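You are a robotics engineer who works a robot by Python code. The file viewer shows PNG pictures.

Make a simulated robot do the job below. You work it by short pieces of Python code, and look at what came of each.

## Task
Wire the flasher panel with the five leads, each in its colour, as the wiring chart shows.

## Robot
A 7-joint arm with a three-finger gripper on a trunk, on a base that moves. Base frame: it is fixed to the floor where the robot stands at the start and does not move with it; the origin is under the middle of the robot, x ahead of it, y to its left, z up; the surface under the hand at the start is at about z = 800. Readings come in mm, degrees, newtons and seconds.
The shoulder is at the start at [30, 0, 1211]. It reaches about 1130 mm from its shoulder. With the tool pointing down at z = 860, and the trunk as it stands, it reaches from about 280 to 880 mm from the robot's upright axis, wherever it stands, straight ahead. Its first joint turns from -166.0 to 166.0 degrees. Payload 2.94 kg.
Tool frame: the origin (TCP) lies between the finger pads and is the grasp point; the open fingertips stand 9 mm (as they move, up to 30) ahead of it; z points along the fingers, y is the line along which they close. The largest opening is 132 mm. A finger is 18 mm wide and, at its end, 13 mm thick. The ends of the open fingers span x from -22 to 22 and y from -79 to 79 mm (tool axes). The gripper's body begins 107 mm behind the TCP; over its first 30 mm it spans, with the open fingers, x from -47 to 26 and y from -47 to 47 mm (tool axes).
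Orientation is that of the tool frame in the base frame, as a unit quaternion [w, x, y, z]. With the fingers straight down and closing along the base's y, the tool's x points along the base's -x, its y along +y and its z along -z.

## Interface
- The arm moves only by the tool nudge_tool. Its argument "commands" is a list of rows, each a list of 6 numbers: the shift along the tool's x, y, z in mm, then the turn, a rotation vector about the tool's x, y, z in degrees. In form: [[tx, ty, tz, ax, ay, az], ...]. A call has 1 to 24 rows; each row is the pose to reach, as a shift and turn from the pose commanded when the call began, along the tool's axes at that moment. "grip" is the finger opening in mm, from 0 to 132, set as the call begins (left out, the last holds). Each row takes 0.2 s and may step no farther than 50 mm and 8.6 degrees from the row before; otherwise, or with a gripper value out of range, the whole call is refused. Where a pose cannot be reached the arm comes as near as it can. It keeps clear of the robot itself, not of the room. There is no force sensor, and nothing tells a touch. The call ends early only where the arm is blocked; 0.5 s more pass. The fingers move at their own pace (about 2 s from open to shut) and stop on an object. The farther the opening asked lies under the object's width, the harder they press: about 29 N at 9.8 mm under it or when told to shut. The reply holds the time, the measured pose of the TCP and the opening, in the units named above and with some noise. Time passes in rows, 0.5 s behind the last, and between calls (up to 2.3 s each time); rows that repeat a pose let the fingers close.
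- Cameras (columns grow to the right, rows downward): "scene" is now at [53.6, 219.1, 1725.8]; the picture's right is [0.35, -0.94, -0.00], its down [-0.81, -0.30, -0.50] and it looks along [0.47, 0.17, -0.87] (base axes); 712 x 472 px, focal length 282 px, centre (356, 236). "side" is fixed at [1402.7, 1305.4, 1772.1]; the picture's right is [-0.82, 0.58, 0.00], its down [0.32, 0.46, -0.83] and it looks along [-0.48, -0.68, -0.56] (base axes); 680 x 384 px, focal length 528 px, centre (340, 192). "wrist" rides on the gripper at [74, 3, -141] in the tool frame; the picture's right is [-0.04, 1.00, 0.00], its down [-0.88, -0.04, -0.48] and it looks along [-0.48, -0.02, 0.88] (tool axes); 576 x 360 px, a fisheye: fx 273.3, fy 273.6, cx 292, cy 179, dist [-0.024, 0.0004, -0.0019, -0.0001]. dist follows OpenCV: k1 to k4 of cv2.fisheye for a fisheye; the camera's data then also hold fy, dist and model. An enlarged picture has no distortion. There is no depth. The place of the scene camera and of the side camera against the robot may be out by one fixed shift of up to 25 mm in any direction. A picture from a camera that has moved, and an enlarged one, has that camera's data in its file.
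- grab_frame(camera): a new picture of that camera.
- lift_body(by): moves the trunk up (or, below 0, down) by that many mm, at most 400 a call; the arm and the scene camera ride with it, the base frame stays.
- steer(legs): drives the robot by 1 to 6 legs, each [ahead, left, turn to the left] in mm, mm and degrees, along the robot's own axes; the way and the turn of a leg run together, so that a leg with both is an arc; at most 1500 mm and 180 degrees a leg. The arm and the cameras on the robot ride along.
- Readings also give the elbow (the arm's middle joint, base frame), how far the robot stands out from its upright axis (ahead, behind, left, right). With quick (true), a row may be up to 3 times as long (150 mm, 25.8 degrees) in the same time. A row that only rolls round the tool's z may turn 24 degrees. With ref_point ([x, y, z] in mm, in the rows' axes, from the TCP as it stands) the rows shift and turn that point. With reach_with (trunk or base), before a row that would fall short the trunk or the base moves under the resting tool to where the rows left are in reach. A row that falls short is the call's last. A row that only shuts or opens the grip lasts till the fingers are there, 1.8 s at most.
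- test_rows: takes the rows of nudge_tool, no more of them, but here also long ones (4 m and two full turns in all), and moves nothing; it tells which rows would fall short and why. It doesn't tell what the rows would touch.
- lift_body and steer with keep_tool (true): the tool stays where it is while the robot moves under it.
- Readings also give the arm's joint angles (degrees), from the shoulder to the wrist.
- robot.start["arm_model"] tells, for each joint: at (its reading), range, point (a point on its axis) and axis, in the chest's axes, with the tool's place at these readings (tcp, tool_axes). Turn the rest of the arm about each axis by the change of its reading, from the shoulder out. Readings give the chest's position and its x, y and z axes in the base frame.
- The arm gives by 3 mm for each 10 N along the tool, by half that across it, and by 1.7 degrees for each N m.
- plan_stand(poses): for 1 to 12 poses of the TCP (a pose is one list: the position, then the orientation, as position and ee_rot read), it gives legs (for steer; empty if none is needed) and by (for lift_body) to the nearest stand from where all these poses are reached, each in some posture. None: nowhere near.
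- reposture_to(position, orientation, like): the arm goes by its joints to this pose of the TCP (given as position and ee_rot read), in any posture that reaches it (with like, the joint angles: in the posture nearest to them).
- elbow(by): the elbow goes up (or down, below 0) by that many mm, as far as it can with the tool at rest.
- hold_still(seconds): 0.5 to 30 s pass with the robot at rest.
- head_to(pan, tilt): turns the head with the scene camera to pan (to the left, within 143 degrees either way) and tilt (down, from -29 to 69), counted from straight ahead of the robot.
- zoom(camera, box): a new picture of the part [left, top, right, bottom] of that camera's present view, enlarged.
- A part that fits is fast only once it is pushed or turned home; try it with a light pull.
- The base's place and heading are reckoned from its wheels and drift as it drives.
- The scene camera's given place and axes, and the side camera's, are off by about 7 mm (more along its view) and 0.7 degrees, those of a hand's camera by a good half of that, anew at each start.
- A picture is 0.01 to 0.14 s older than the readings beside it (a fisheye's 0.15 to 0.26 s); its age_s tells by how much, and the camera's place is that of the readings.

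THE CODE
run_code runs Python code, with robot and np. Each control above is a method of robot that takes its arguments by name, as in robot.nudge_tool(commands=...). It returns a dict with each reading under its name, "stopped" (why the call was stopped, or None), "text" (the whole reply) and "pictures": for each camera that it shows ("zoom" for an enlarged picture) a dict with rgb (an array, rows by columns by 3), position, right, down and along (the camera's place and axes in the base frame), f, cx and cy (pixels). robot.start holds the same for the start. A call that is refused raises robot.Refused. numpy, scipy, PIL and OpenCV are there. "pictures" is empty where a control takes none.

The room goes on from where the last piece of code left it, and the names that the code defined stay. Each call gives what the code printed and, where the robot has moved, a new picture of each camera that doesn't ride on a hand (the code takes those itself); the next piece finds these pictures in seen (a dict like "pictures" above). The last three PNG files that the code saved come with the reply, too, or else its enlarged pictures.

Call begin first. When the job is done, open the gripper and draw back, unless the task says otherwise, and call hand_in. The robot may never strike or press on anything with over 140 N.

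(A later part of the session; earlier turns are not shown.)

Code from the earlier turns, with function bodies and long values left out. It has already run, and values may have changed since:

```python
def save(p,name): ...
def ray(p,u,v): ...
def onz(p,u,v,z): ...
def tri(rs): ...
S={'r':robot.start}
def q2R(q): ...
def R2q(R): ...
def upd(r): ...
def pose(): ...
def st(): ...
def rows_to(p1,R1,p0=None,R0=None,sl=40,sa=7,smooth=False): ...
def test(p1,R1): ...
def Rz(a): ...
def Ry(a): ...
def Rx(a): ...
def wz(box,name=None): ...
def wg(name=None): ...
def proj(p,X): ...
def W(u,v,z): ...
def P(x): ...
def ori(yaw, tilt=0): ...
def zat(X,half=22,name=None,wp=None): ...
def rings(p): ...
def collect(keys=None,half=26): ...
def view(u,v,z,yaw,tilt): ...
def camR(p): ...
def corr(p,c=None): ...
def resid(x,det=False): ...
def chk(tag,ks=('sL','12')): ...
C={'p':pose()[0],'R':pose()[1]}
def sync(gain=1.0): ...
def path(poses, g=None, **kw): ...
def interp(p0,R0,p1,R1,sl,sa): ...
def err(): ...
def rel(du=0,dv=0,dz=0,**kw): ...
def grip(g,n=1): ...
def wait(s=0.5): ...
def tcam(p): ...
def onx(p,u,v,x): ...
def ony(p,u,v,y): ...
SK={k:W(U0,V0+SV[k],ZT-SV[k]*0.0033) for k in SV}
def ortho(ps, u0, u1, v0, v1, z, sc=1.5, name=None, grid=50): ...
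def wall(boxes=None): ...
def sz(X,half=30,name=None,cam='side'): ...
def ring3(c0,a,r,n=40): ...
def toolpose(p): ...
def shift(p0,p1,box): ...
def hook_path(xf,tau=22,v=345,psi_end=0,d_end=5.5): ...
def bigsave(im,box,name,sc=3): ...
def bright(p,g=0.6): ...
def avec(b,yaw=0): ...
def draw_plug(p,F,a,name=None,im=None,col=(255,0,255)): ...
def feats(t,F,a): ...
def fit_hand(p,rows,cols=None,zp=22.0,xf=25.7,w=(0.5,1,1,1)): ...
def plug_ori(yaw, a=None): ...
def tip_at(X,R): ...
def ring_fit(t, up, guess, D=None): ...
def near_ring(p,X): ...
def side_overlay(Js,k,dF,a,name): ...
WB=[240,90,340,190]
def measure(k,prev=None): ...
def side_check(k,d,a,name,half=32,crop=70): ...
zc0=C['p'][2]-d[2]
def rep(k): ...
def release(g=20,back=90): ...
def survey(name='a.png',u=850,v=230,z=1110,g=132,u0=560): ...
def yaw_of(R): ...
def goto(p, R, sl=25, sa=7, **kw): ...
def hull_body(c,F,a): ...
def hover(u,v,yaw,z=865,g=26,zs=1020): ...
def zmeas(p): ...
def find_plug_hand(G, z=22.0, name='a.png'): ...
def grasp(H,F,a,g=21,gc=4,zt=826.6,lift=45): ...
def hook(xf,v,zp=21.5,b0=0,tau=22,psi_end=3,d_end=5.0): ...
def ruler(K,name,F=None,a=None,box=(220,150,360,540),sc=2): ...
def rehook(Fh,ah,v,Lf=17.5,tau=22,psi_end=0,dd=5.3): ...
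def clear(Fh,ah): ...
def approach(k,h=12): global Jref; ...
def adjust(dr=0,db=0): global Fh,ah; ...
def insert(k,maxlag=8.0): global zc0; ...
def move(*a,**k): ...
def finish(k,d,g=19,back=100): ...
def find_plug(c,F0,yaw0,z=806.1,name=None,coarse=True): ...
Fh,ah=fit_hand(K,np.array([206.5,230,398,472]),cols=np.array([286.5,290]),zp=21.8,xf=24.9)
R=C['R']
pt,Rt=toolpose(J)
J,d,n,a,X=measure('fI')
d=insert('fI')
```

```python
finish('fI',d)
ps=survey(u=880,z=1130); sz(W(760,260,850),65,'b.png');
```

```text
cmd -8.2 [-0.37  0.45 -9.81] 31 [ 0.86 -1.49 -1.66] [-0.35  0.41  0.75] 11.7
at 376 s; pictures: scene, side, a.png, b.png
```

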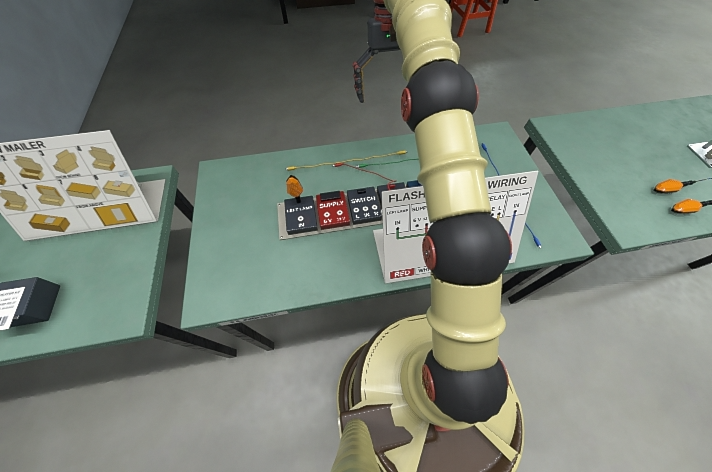

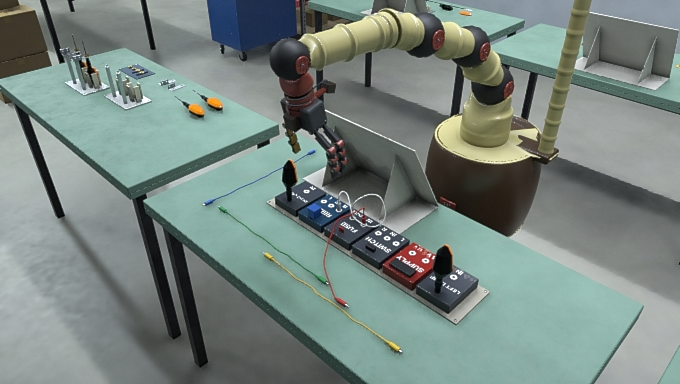

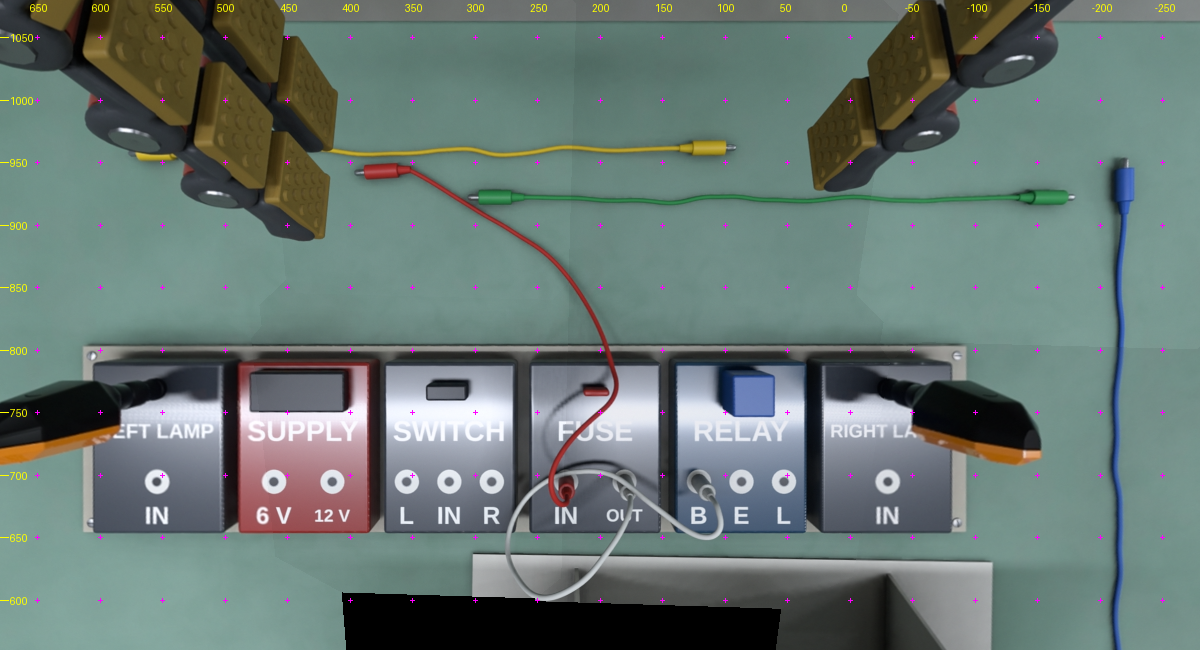

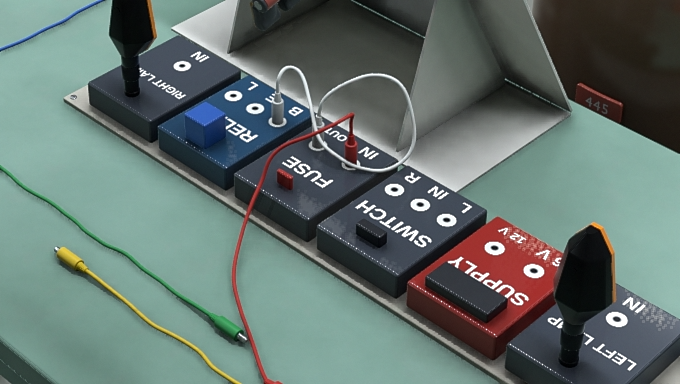

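```python
def drag(H,F,a,du,dv,dyaw=0,g=20):
    pt,Rt=toolpose(H); dy=np.degrees(np.arctan2(a[1],a[0])-np.arctan2(Rt[1,0],Rt[0,0])); dy=(dy+180)%360-180
    d=F-20*a-pt; d[2]=0
    move(C['p']+d,Rz(dy)@C['R'],sl=5,sa=4); rel(dz=838-zmeas(H),sl=8,g=g); wait(); H=wz(WB); rel(dz=833.2-zmeas(H),sl=3); grip(13); wait()
    move(C['p']+W(du,dv,0),Rz(dyaw)@C['R'],sl=3,sa=2); wait(); wz(WB,'b.png'); grip(24); rel(dz=31,sl=8); wait()
    F0=F-20*a+W(du,dv,0)+20*(Rz(dyaw)@a); H=wz([240,80,340,180]); F,a,q=find_plug(corr(H),F0,np.degrees(np.arctan2(*P(a)[1::-1]))+dyaw,name='a.png'); print('plug',P(F),np.degrees(np.arctan2(*P(a)[1::-1]))%360,q)
    return H,F,a
H,F,a=hover(942,389,93,g=24,zs=1000); st(); save(H,'c.png')
H,F,a=drag(H,F,a,-28,-4,-8)
```

```text
plug [944.74 386.19 806.1 ] 93.40840057272118 q 0.6334267480091916
t 381.7 p [857.3, 535.2, 862.7] q [0.0, 0.616, 0.787, 0.0] open 23.6 J [-7.1, 48.0, 28.1, 39.3, 0.1, 64.3, 93.5] elb [478.0, 412.5, 1276.1] base [71.6, 289.2, 10.4] stop None
plug [918.07 391.41 806.1 ] 90.24115536920327 0.6592455500433612
at 393 s; pictures: scene, side, c.png, b.png, a.png
```

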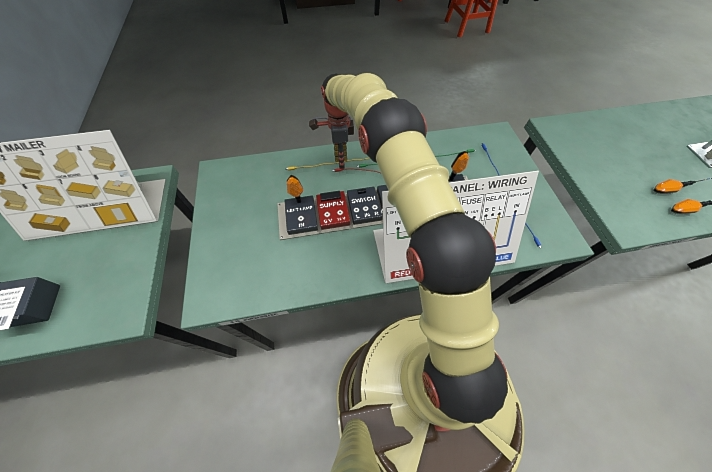

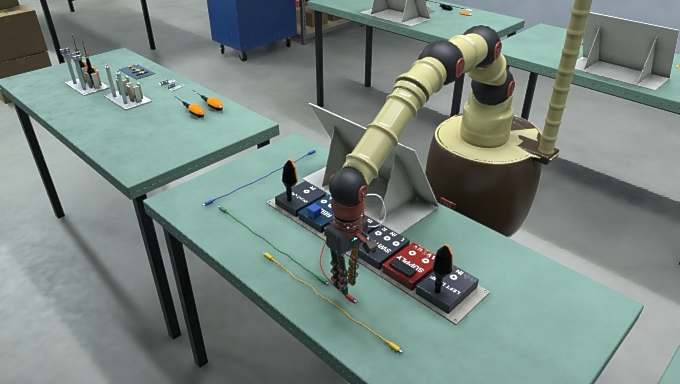

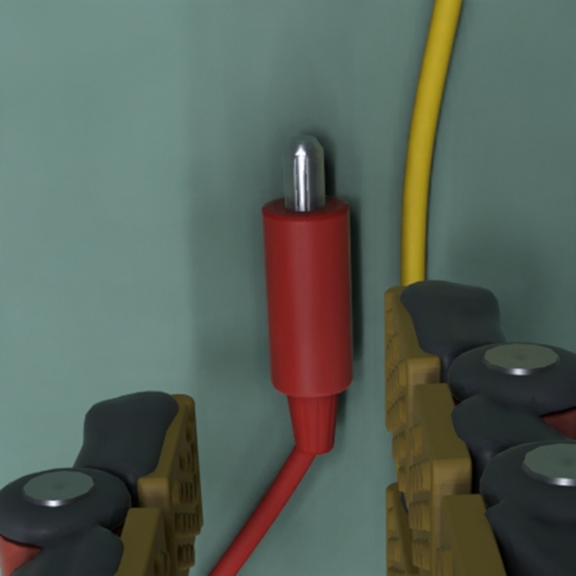

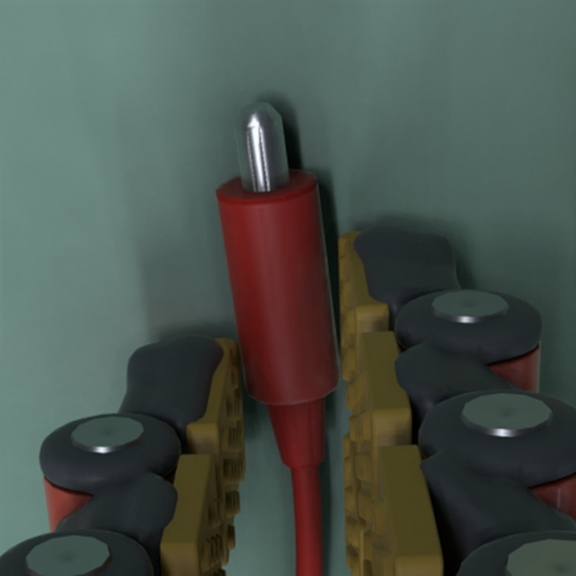

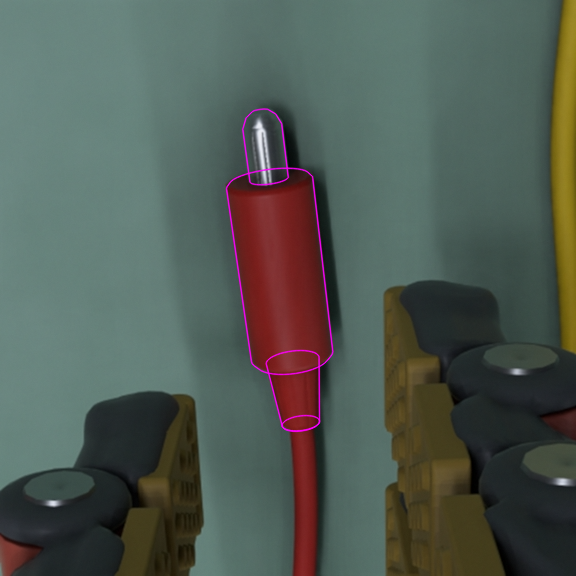

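```python
G,Fg=grasp(H,F,a,g=20,gc=7.5,zt=826.2)
if S['r']['opening']>11:
    import shutil; shutil.copy('a.png','c.png')
    move(W(880,360,915),ori(130,0),sl=12,sa=6); move(W(850,348,905),ori(180,15),sl=12,sa=6)
    K=hook(Fg[0],348,psi_end=-7,d_end=5.5); st(); ruler(K,'a.png'); sz(pose()[0]-[0,0,25],70,'b.png');
```

```text
off [-0.4  -0.06  0.  ] z 835.6 q 0.63
 off [ 0.39 -0.1  -0.  ] z 832.1 q 0.62
 z 829.5 827.3 [-1.3 -1.5 -0.4]
 open 11.4 829.0
 lifted 6 11.4 [-0.16  0.31  0.97]
 lifted 11.4 [-0.19  0.48  0.81]
 in hand [25.36  0.08 22.  ] q 0.4
 off [-1.36 -1.62 -0.36] [ 0.48 -1.    0.32]
 opening 12.0 [ 1.64 -2.01  0.48]
 opening 11.4
t 419.8 p [724.0, 495.6, 907.0] q [0.191, -0.092, 0.977, 0.018] open 11.4 J [-8.5, 5.9, 50.1, 79.8, -8.1, 22.3, 15.0] elb [320.6, 371.3, 1424.0] base [71.6, 289.2, 10.4] stop None
at 420 s; pictures: scene, side, c.png, a.png, b.png
```

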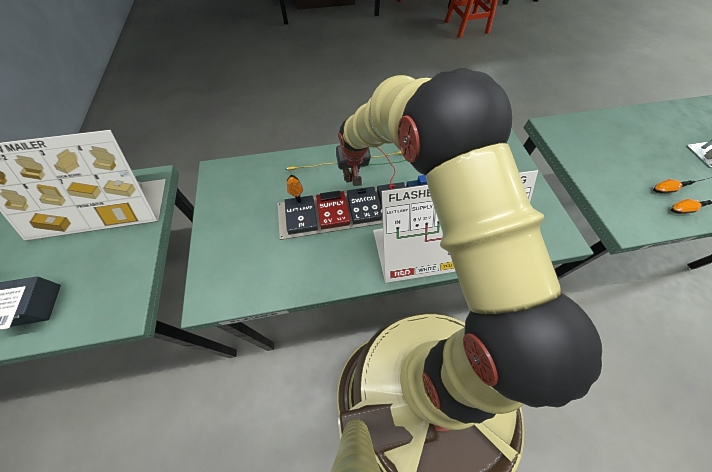

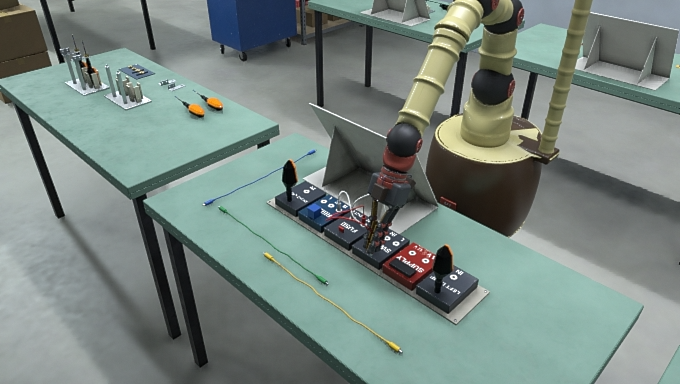

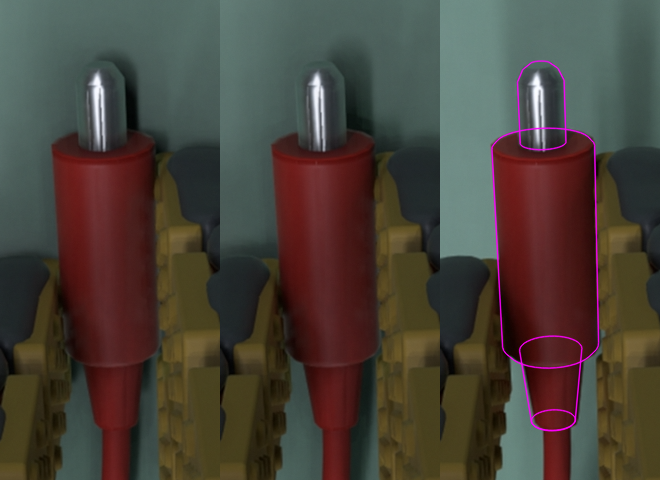

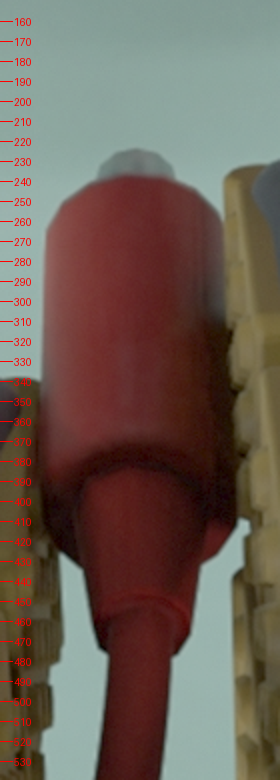

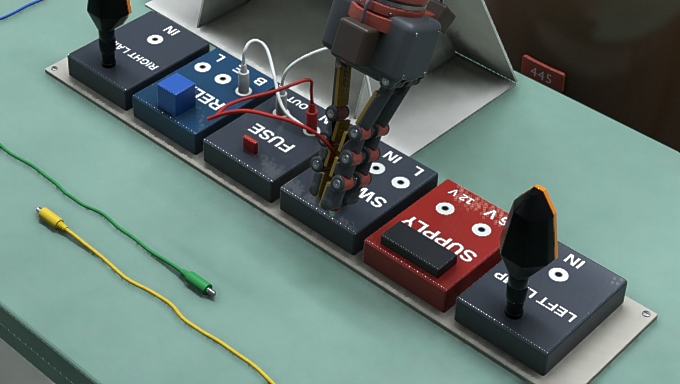

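```python
Fh,ah=fit_hand(K,np.array([224,236,381,447]),cols=np.array([287,290]),zp=21.0,xf=25.3); print(clear(Fh,ah)); ruler(K,'c.png',Fh,ah)
R=plug_ori(165); move(tip_at(W(780,390,900),R),R,sl=12,sa=5); move(tip_at(SK['12']+[0,0,55],R),R,sl=12); st()
d=approach('12')
```

```text
fit [13.35 38.85 73.6  -0.01 -0.79] res [-0.86  0.47  0.33 -0.38 -0.18 -0.01 -0.26  0.03 -0.02] pivot [ 8.04  0.25 20.82]
8.349402508715595
t 423.4 p [616.3, 528.0, 937.8] q [0.142, 0.036, 0.989, -0.001] open 11.4 J [-17.7, -4.8, 51.3, 88.2, -15.7, 31.8, 44.7] elb [251.7, 376.9, 1459.8] base [71.6, 289.2, 10.4] stop None
 d [-1.55 -1.64 24.07] 90
 d [ 0.   -0.8  12.69] 83
 d [0.29 1.22 4.08] 67 axis [-0. -0. -1.] [-18.0, -1.3, 54.4, 86.8, -18.4, 27.0, 48.1]
at 428 s; pictures: scene, side, c.png, a.png, b.png
```

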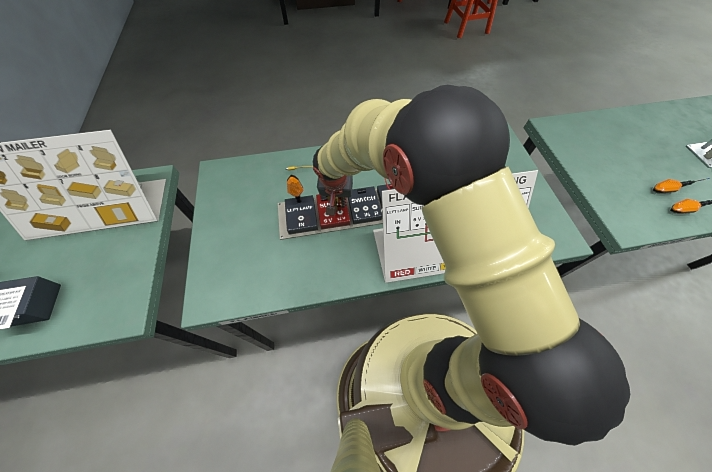

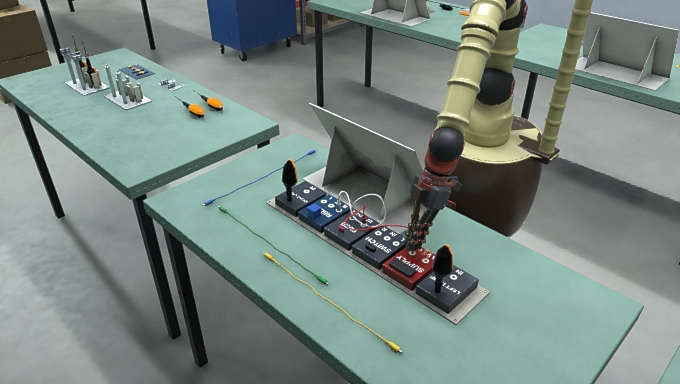

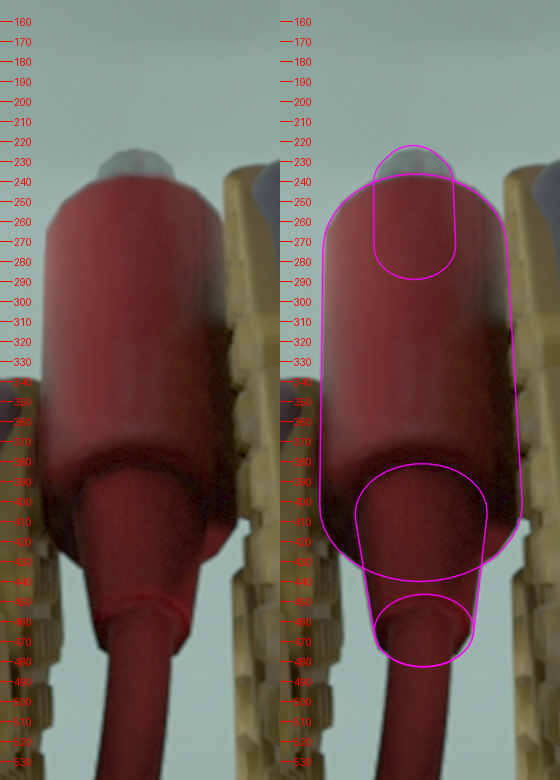

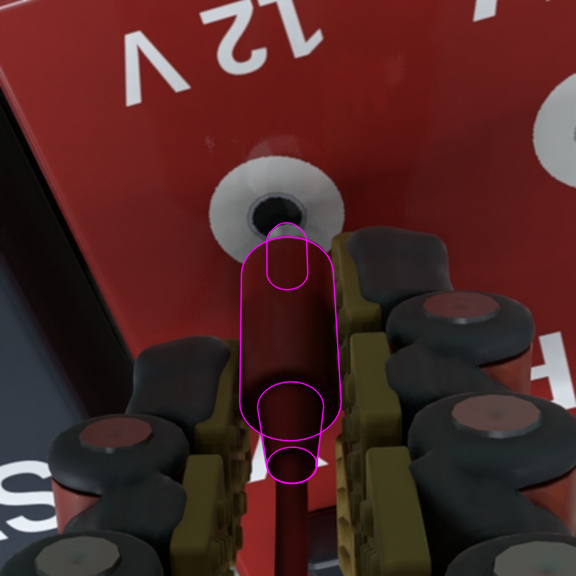

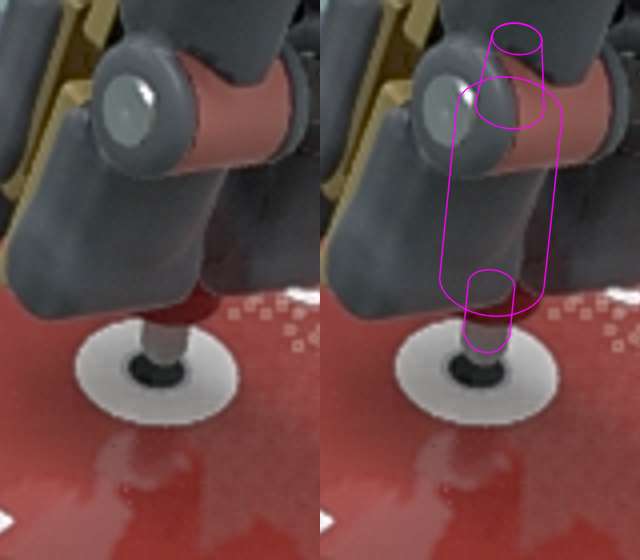

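```python
adjust(0.8,0)
d=insert('12')
```

```text
d [-0.67  0.33  1.65] 58
cmd -1.8 [ 0.03 -0.18 -0.81] 56 [-0.66 -0.67 -0.11] [-0.59  0.3   0.88] 11.4
cmd -4.3 [ 0.06 -0.17 -2.05] 55 [0.08 0.   0.99] [-0.23 -0.86  0.92] 11.4
cmd -6.8 [ 0.07 -0.19 -3.54] 53 [-0.23 -0.04  1.39] [-0.75  0.15  0.83] 11.4
cmd -9.3 [ 0.16 -0.22 -5.12] 51 [-1.55  0.01  3.49] [-1.11  2.55  0.68] 11.4
cmd -11.8 [-0.07 -0.12 -7.58] 48 [-0.64 -0.57  2.29] [-1.26 -1.23  0.82] 11.4
cmd -14.3 [ 0.25 -0.24 -9.55] 46 [-0.41  0.1   2.49] [-0.66  0.82  0.84] 11.4
cmd -16.1 [ 0.22 -0.2  -9.51] 46 [-0.41  0.1   4.19] [-0.52  0.89  0.84] 11.4
 bottomed
at 437 s; pictures: scene, side, a.png, b.png
```

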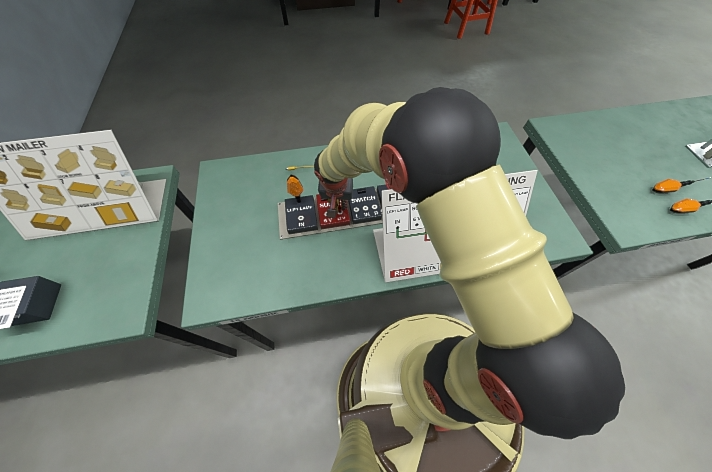

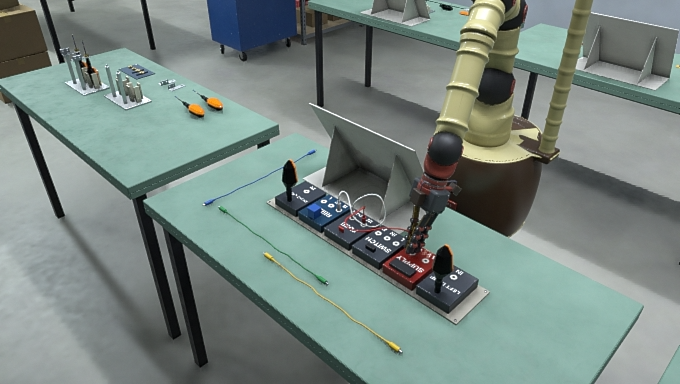

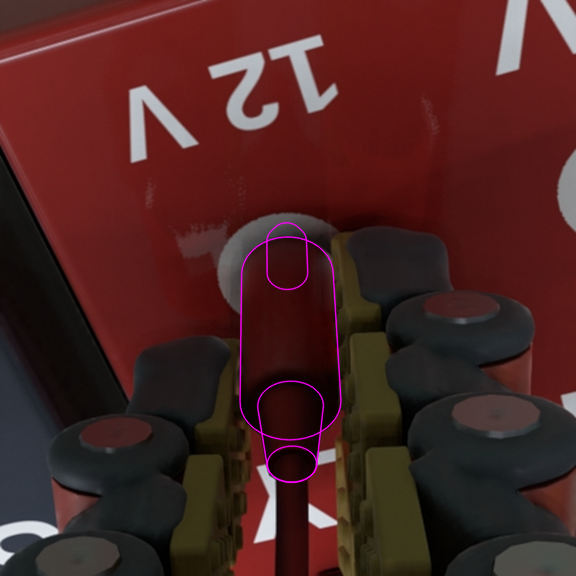

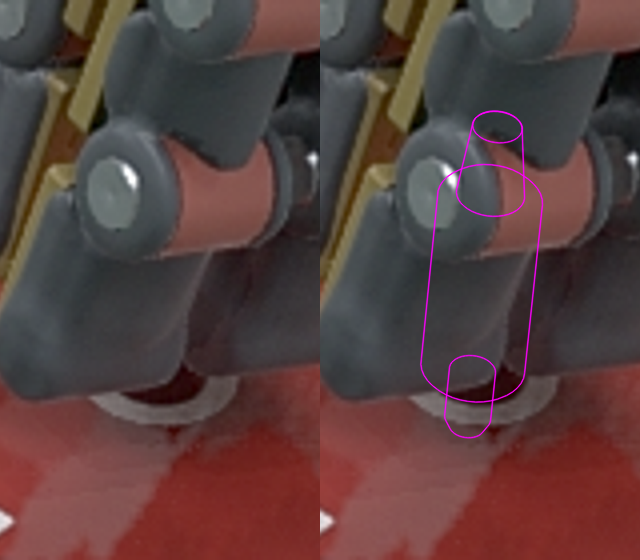

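```python
def finish(k,d,g=19,back=100):
    z=d[2]; lag=0.5*((z-(C['p'][2]-zc0))+(err()[0][2]+0.7)); zn=C['p'][2]+lag
    move(np.r_[C['p'][:2],zn+1.6],sl=1.5); wait(); J,d2,n,a,X=rep(k)
    if d2[2]-z>0.6: raise RuntimeError('came up on the pull')
    move(np.r_[C['p'][:2],zn-0.6],sl=1.5); release(g,back)
finish('12',d)
ps=survey(u=880,z=1130); sz(W(740,300,850),55,'b.png');
```

```text
cmd -8.8 [ 0.16 -0.2  -9.46] 46 [-0.21  0.06 -3.15] [-0.56  0.85  0.84] 11.4
at 450 s; pictures: scene, side, a.png, b.png
```

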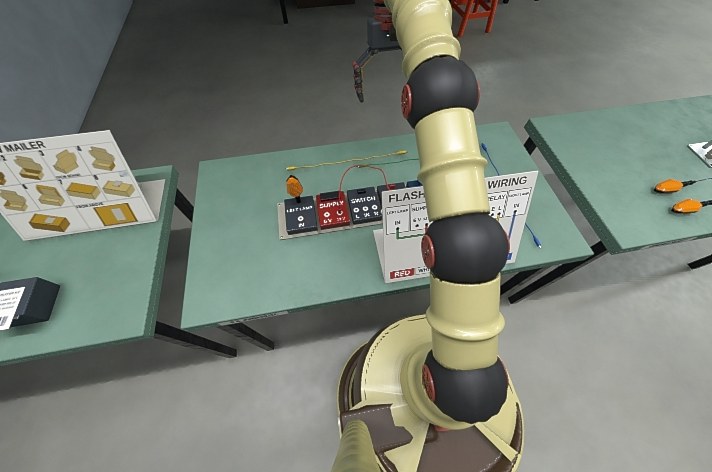

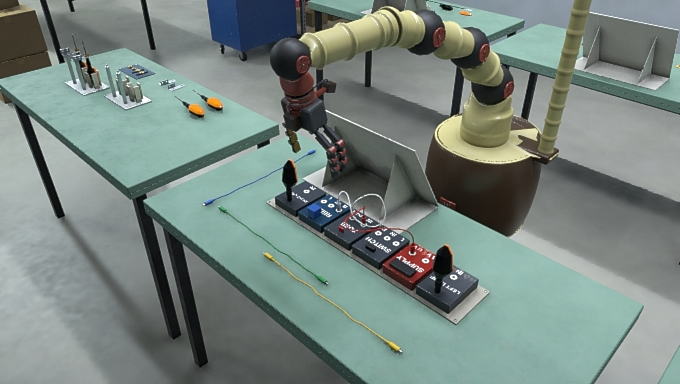

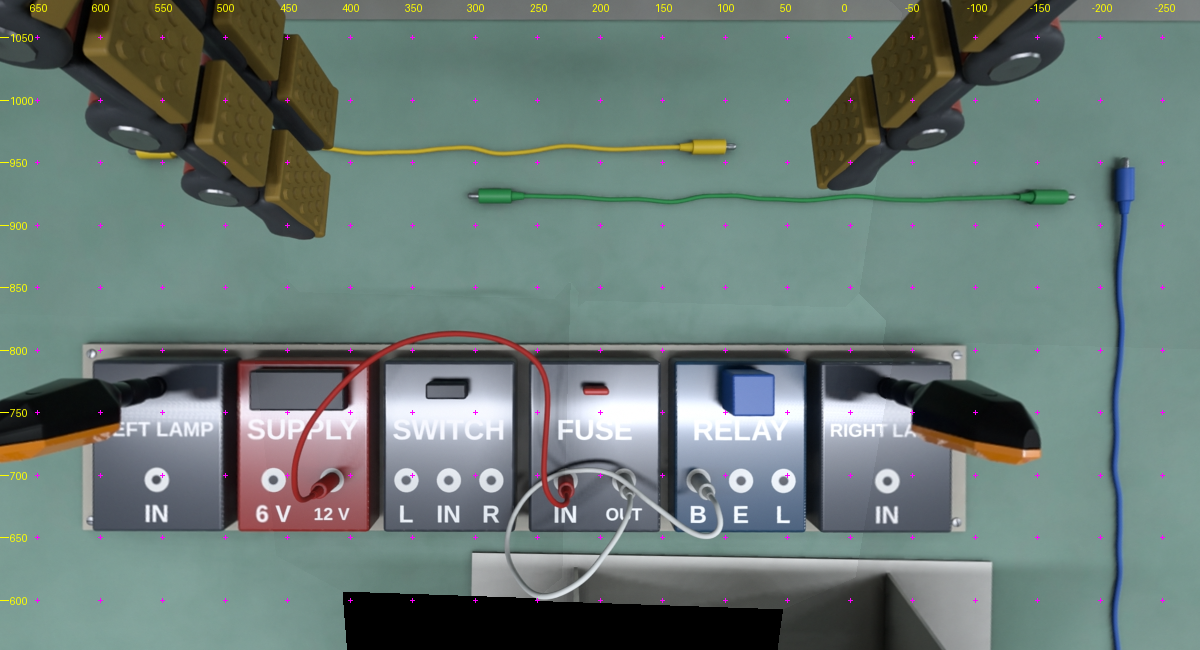

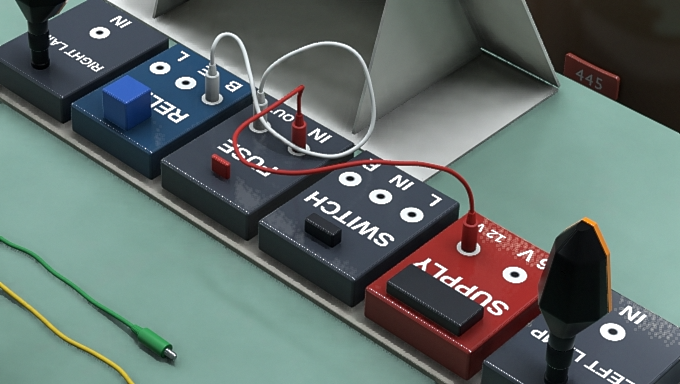

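```python
move(W(720,-150,1130),ori(180,0),g=60); move(W(560,-225,1120),ori(180,0)); wait(); st()
ps=wall(); ortho(ps,400,1000,-420,0,806,1.25,'a.png'); sz(W(560,-200,1000),70,'b.png');
```

```text
t 456.7 p [592.4, -113.6, 1120.7] q [-0.002, -0.096, 0.995, -0.002] open 60.0 J [50.2, 13.3, 26.9, 67.1, -0.1, 72.5, -50.9] elb [276.2, 152.0, 1473.5] base [71.6, 289.2, 10.4] stop None
at 457 s; pictures: scene, side, a.png, b.png
```

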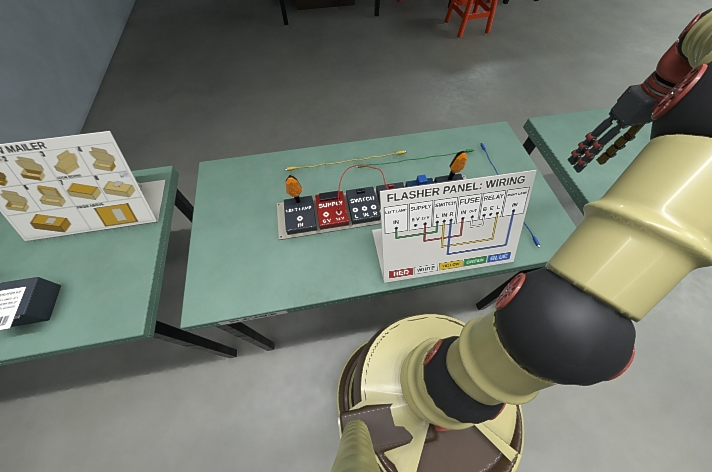

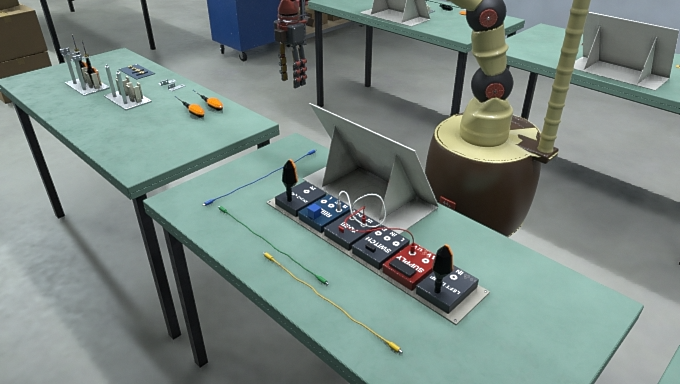

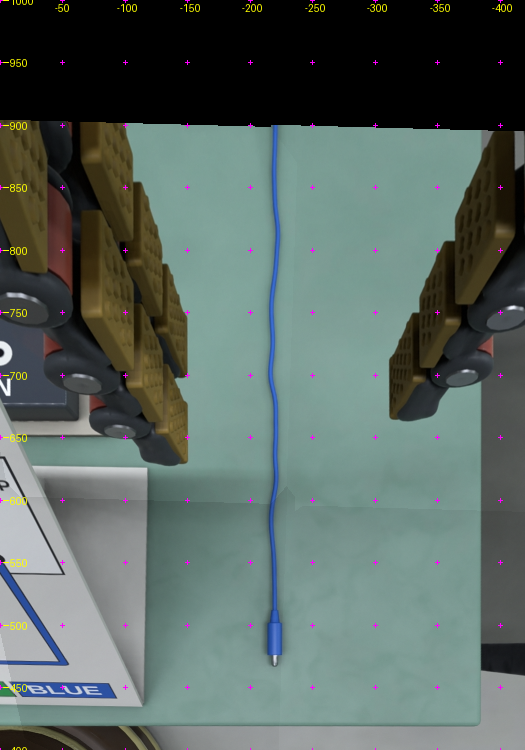

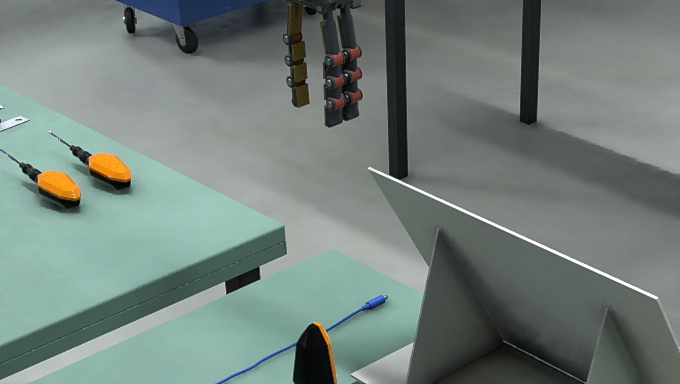

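```python
move(W(501,-219,1100),ori(180,0),g=24)
H,F,a=hover(476,-219,180,g=24); st(); sz(W(520,-200,950),80,'c.png'); shutil.copy('a.png','b.png')
G,Fg=grasp(H,F,a,g=20,gc=7.5,zt=826.2)
```

```text
plug [ 474.81 -218.95  806.1 ] 179.85392281532742 q 0.6382661012830348
t 461.8 p [535.6, -121.4, 866.6] q [0.0, -0.096, 0.995, 0.0] open 23.9 J [54.3, 17.7, 41.3, 77.1, 0.0, 43.6, -55.0] elb [305.0, 102.0, 1405.1] base [71.6, 289.2, 10.4] stop None
 off [-0.24 -0.29 -0.  ] z 834.3 q 0.58
 off [-0.02 -0.59 -0.  ] z 831.1 q 0.58
 z 828.8 826.1 [ 1.5 -0.7 -0.6]
 open 11.9 827.9
 lifted 6 11.9 [ 0.15 -0.1   1.  ]
 lifted 11.9 [ 0.08 -0.3   0.95]
 in hand [25.62 -0.36 22.  ] q 0.52
at 472 s; pictures: scene, side, c.png, b.png, a.png
```

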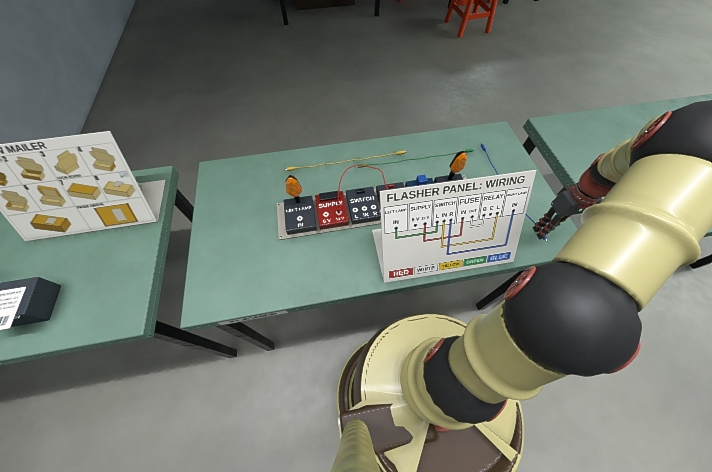

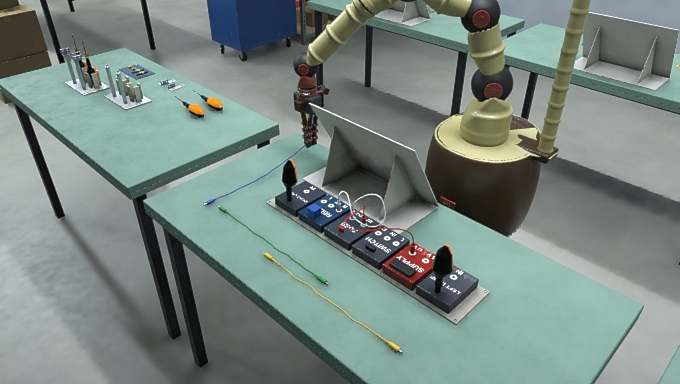

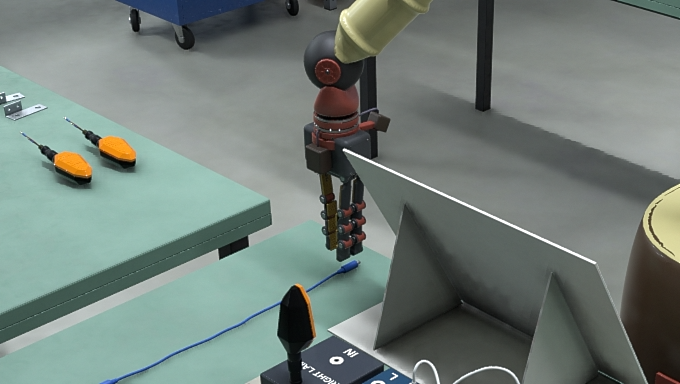

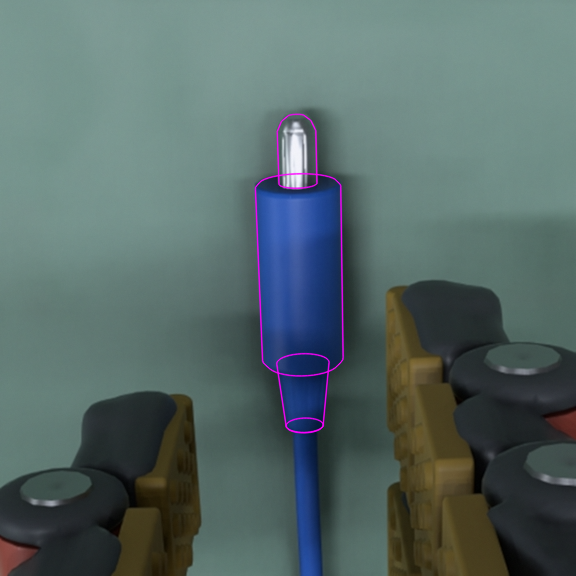

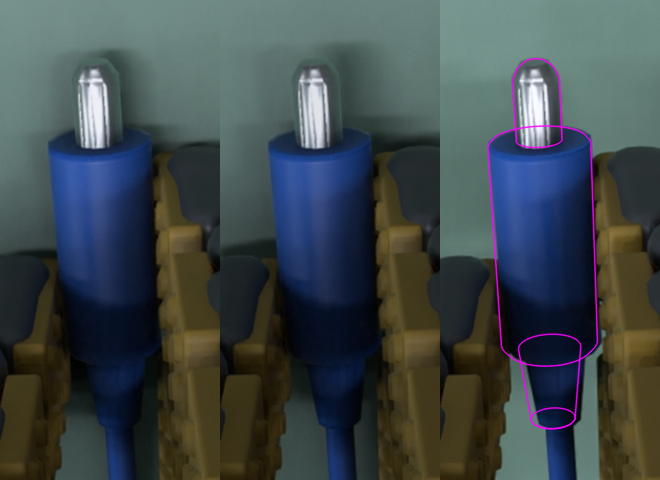

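```python
for (u,v,z,y) in [(550,-230,990,180),(660,-225,1080,180),(770,-190,1080,150),(835,-90,1070,115)]:
    move(W(u,v,z),ori(y,0),sl=18,sa=5,hold=0)
sz(W(850,-100,900),90,'a.png')
for (u,v,z,y) in [(850,100,1010,95),(862,300,965,90),(868,480,915,90)]:
    move(W(u,v,z),ori(y,0),sl=18,sa=5,hold=0)
wait(); st(); G2=wz(WB); print(shift(G,G2,(245,190,330,330))); sz(W(870,200,830),100,'b.png');
```

```text
t 491.7 p [760.9, 636.4, 912.3] q [0.0, 0.637, 0.771, -0.002] open 11.9 J [-16.9, 37.8, 25.7, 56.0, 0.0, 60.3, 106.3] elb [418.9, 459.7, 1354.9] base [71.6, 289.3, 10.4] stop None
(np.float32(-0.6582794), np.float32(-0.28193665), 0.7866363525390625)
at 492 s; pictures: scene, side, a.png, b.png
```

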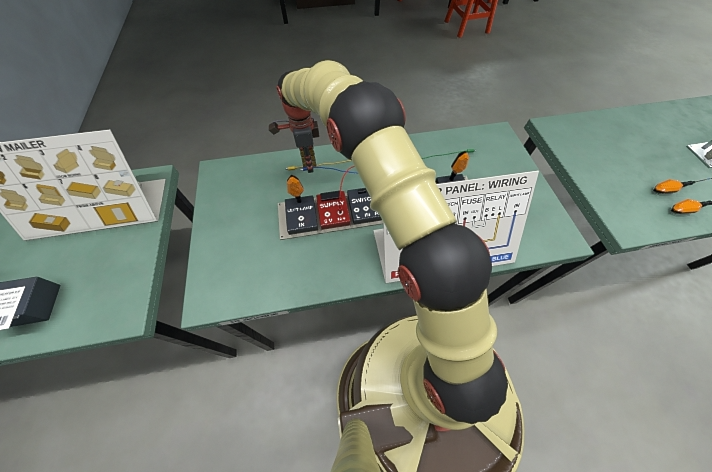

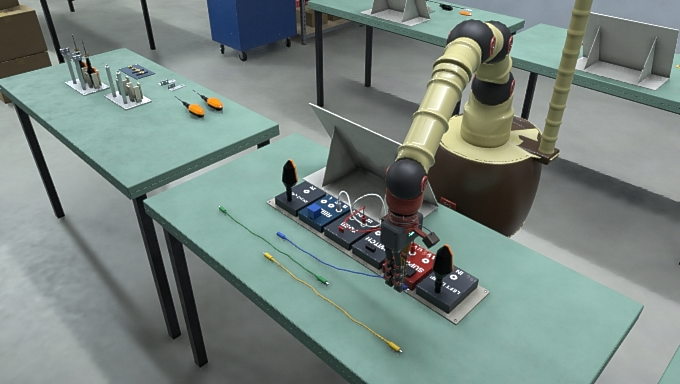

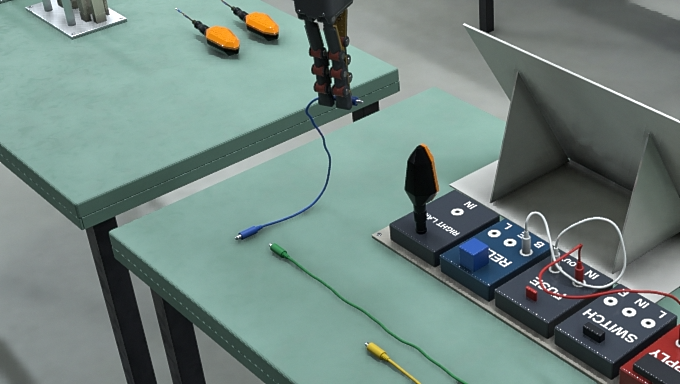

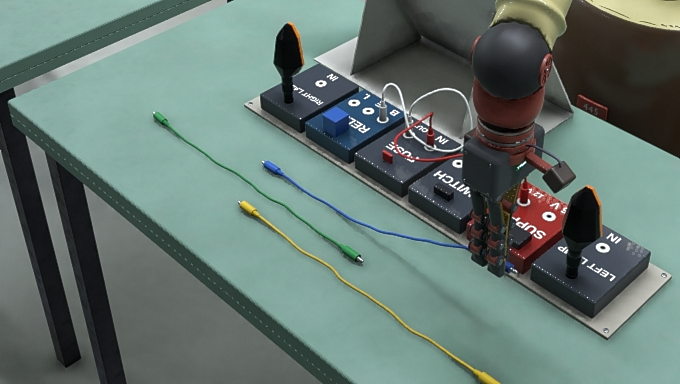

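```python
move(W(885,380,960),ori(135,0),sl=15,sa=6,hold=0); move(W(885,230,960),ori(180,0),sl=15,sa=6,hold=0); move(W(850,172,905),ori(180,15),sl=12,sa=6)
sz(W(850,200,850),70,'c.png')
K=hook(Fg[0],172,psi_end=-7,d_end=5.5); st(); ruler(K,'a.png'); sz(pose()[0]-[0,0,25],70,'b.png');
```

```text
off [ 0.52 -0.72 -2.1 ] [ 2.57 -1.93 -1.3 ]
 opening 11.9 [ 0.43 -1.31 -1.95]
 opening 11.4
t 512.7 p [755.6, 321.6, 908.3] q [0.189, -0.094, 0.977, 0.017] open 11.4 J [9.7, 10.0, 42.5, 84.9, 10.1, 21.1, -18.9] elb [345.2, 300.0, 1436.0] base [71.6, 289.2, 10.4] stop None
at 514 s; pictures: scene, side, c.png, a.png, b.png
```

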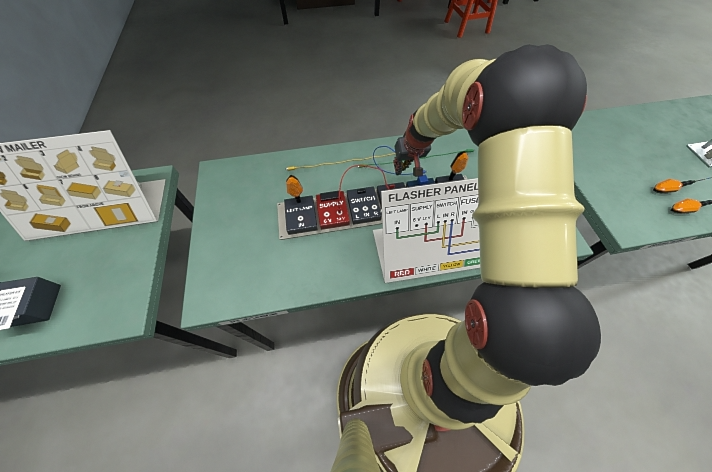

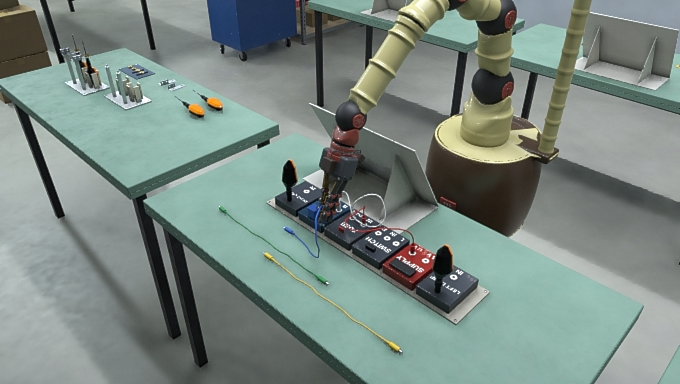

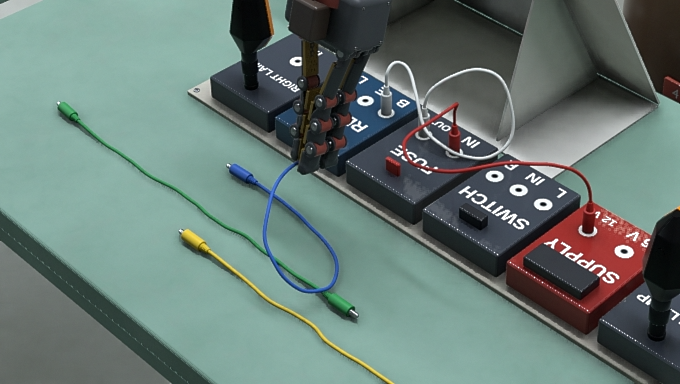

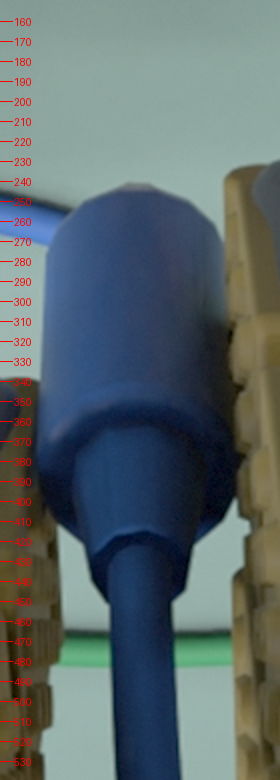

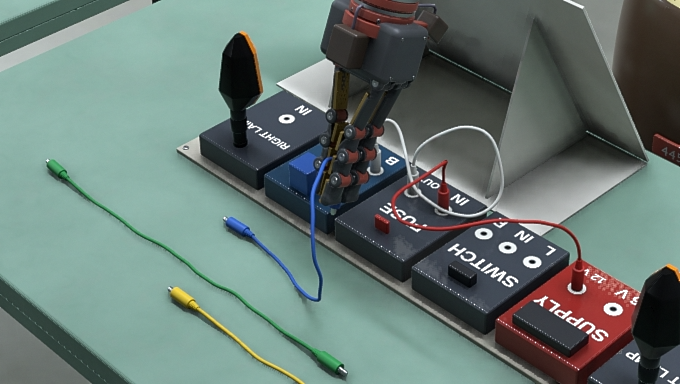

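```python
Fh,ah=fit_hand(K,np.array([241.5,245,359,414]),cols=np.array([288,289.5]),zp=21.5,xf=25.6); print(clear(Fh,ah)); ruler(K,'c.png',Fh,ah)
move(tip_at(W(830,185,965),plug_ori(170)),plug_ori(170),sl=15,sa=6,hold=0)
R=plug_ori(108); move(tip_at(W(770,250,970),R),R,sl=12,sa=6,hold=0); move(tip_at(W(704,288,960),R),R,sl=12,hold=0); move(tip_at(SK['sR']+[0,0,45],R),R,sl=10); wait(); st()
wz([200,40,400,240],'a.png'); sz(W(760,230,860),70,'b.png');
```

```text
fit [11.19 40.44 82.86  0.03 -0.68] res [ 0.29 -0.41  0.78 -0.52 -0.01  0.02 -0.23  0.02 -0.02] pivot [ 8.82  0.26 21.49]
11.396221781697136
t 524.2 p [641.1, 405.9, 929.2] q [0.057, 0.507, 0.859, -0.027] open 11.4 J [-4.4, 6.4, 39.1, 89.8, -10.0, 42.5, 83.1] elb [308.1, 350.4, 1462.3] base [71.6, 289.2, 10.4] stop None
at 526 s; pictures: scene, side, c.png, a.png, b.png
```

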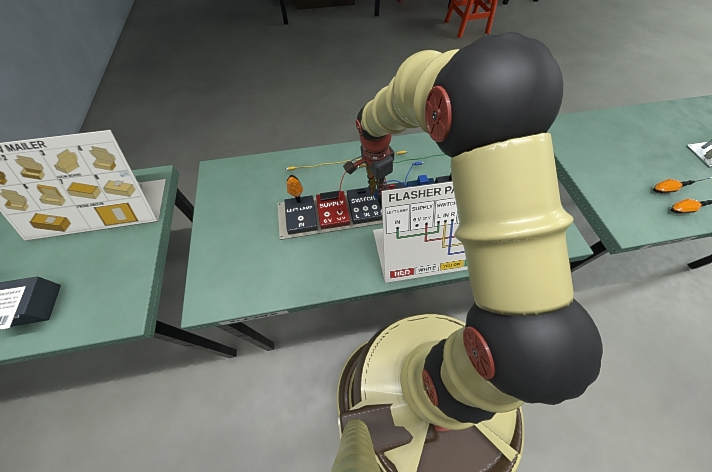

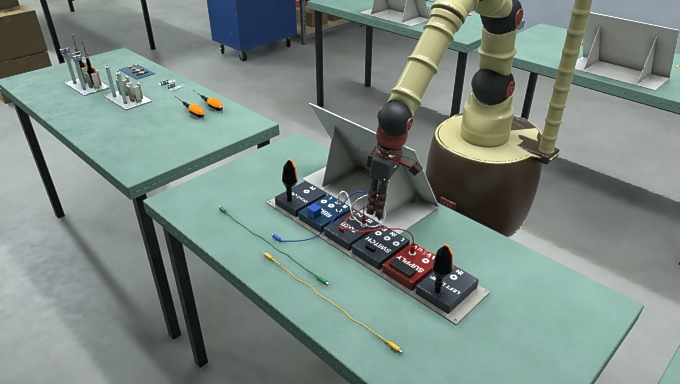

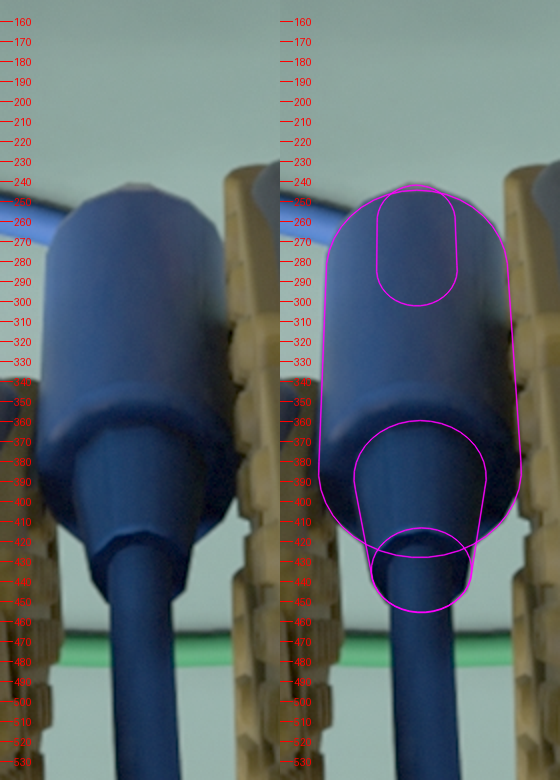

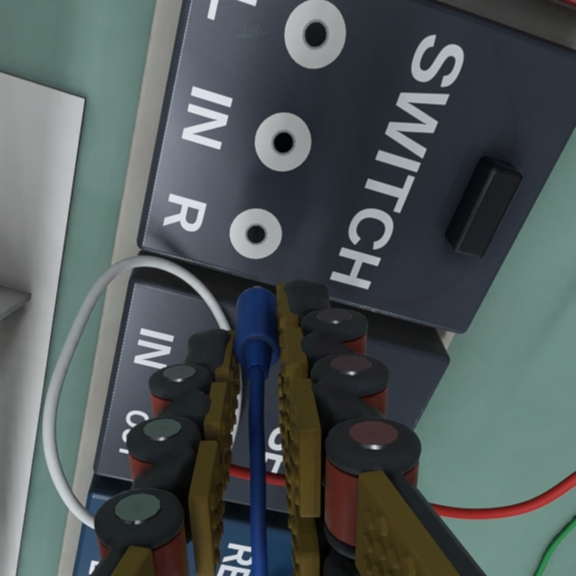

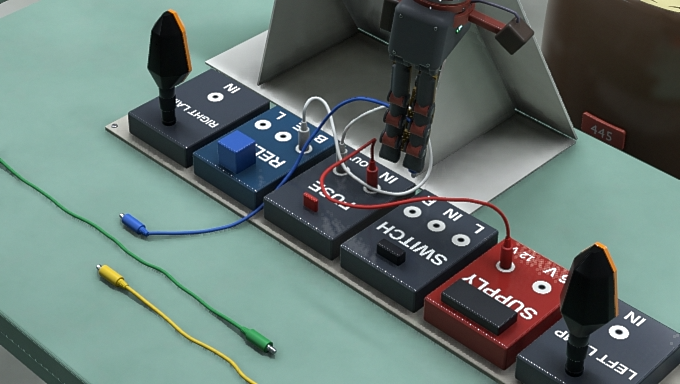

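```python
d=approach('sR')
```

```text
d [ 0.68 -2.01 23.81] 90
 d [-0.33  1.17 11.86] 61
 d [-0.27  0.27  4.52] 54 axis [-0. -0. -1.] [-4.6, 8.9, 41.1, 89.4, -10.9, 38.6, 84.4]
at 530 s; pictures: scene, side, a.png, b.png
```

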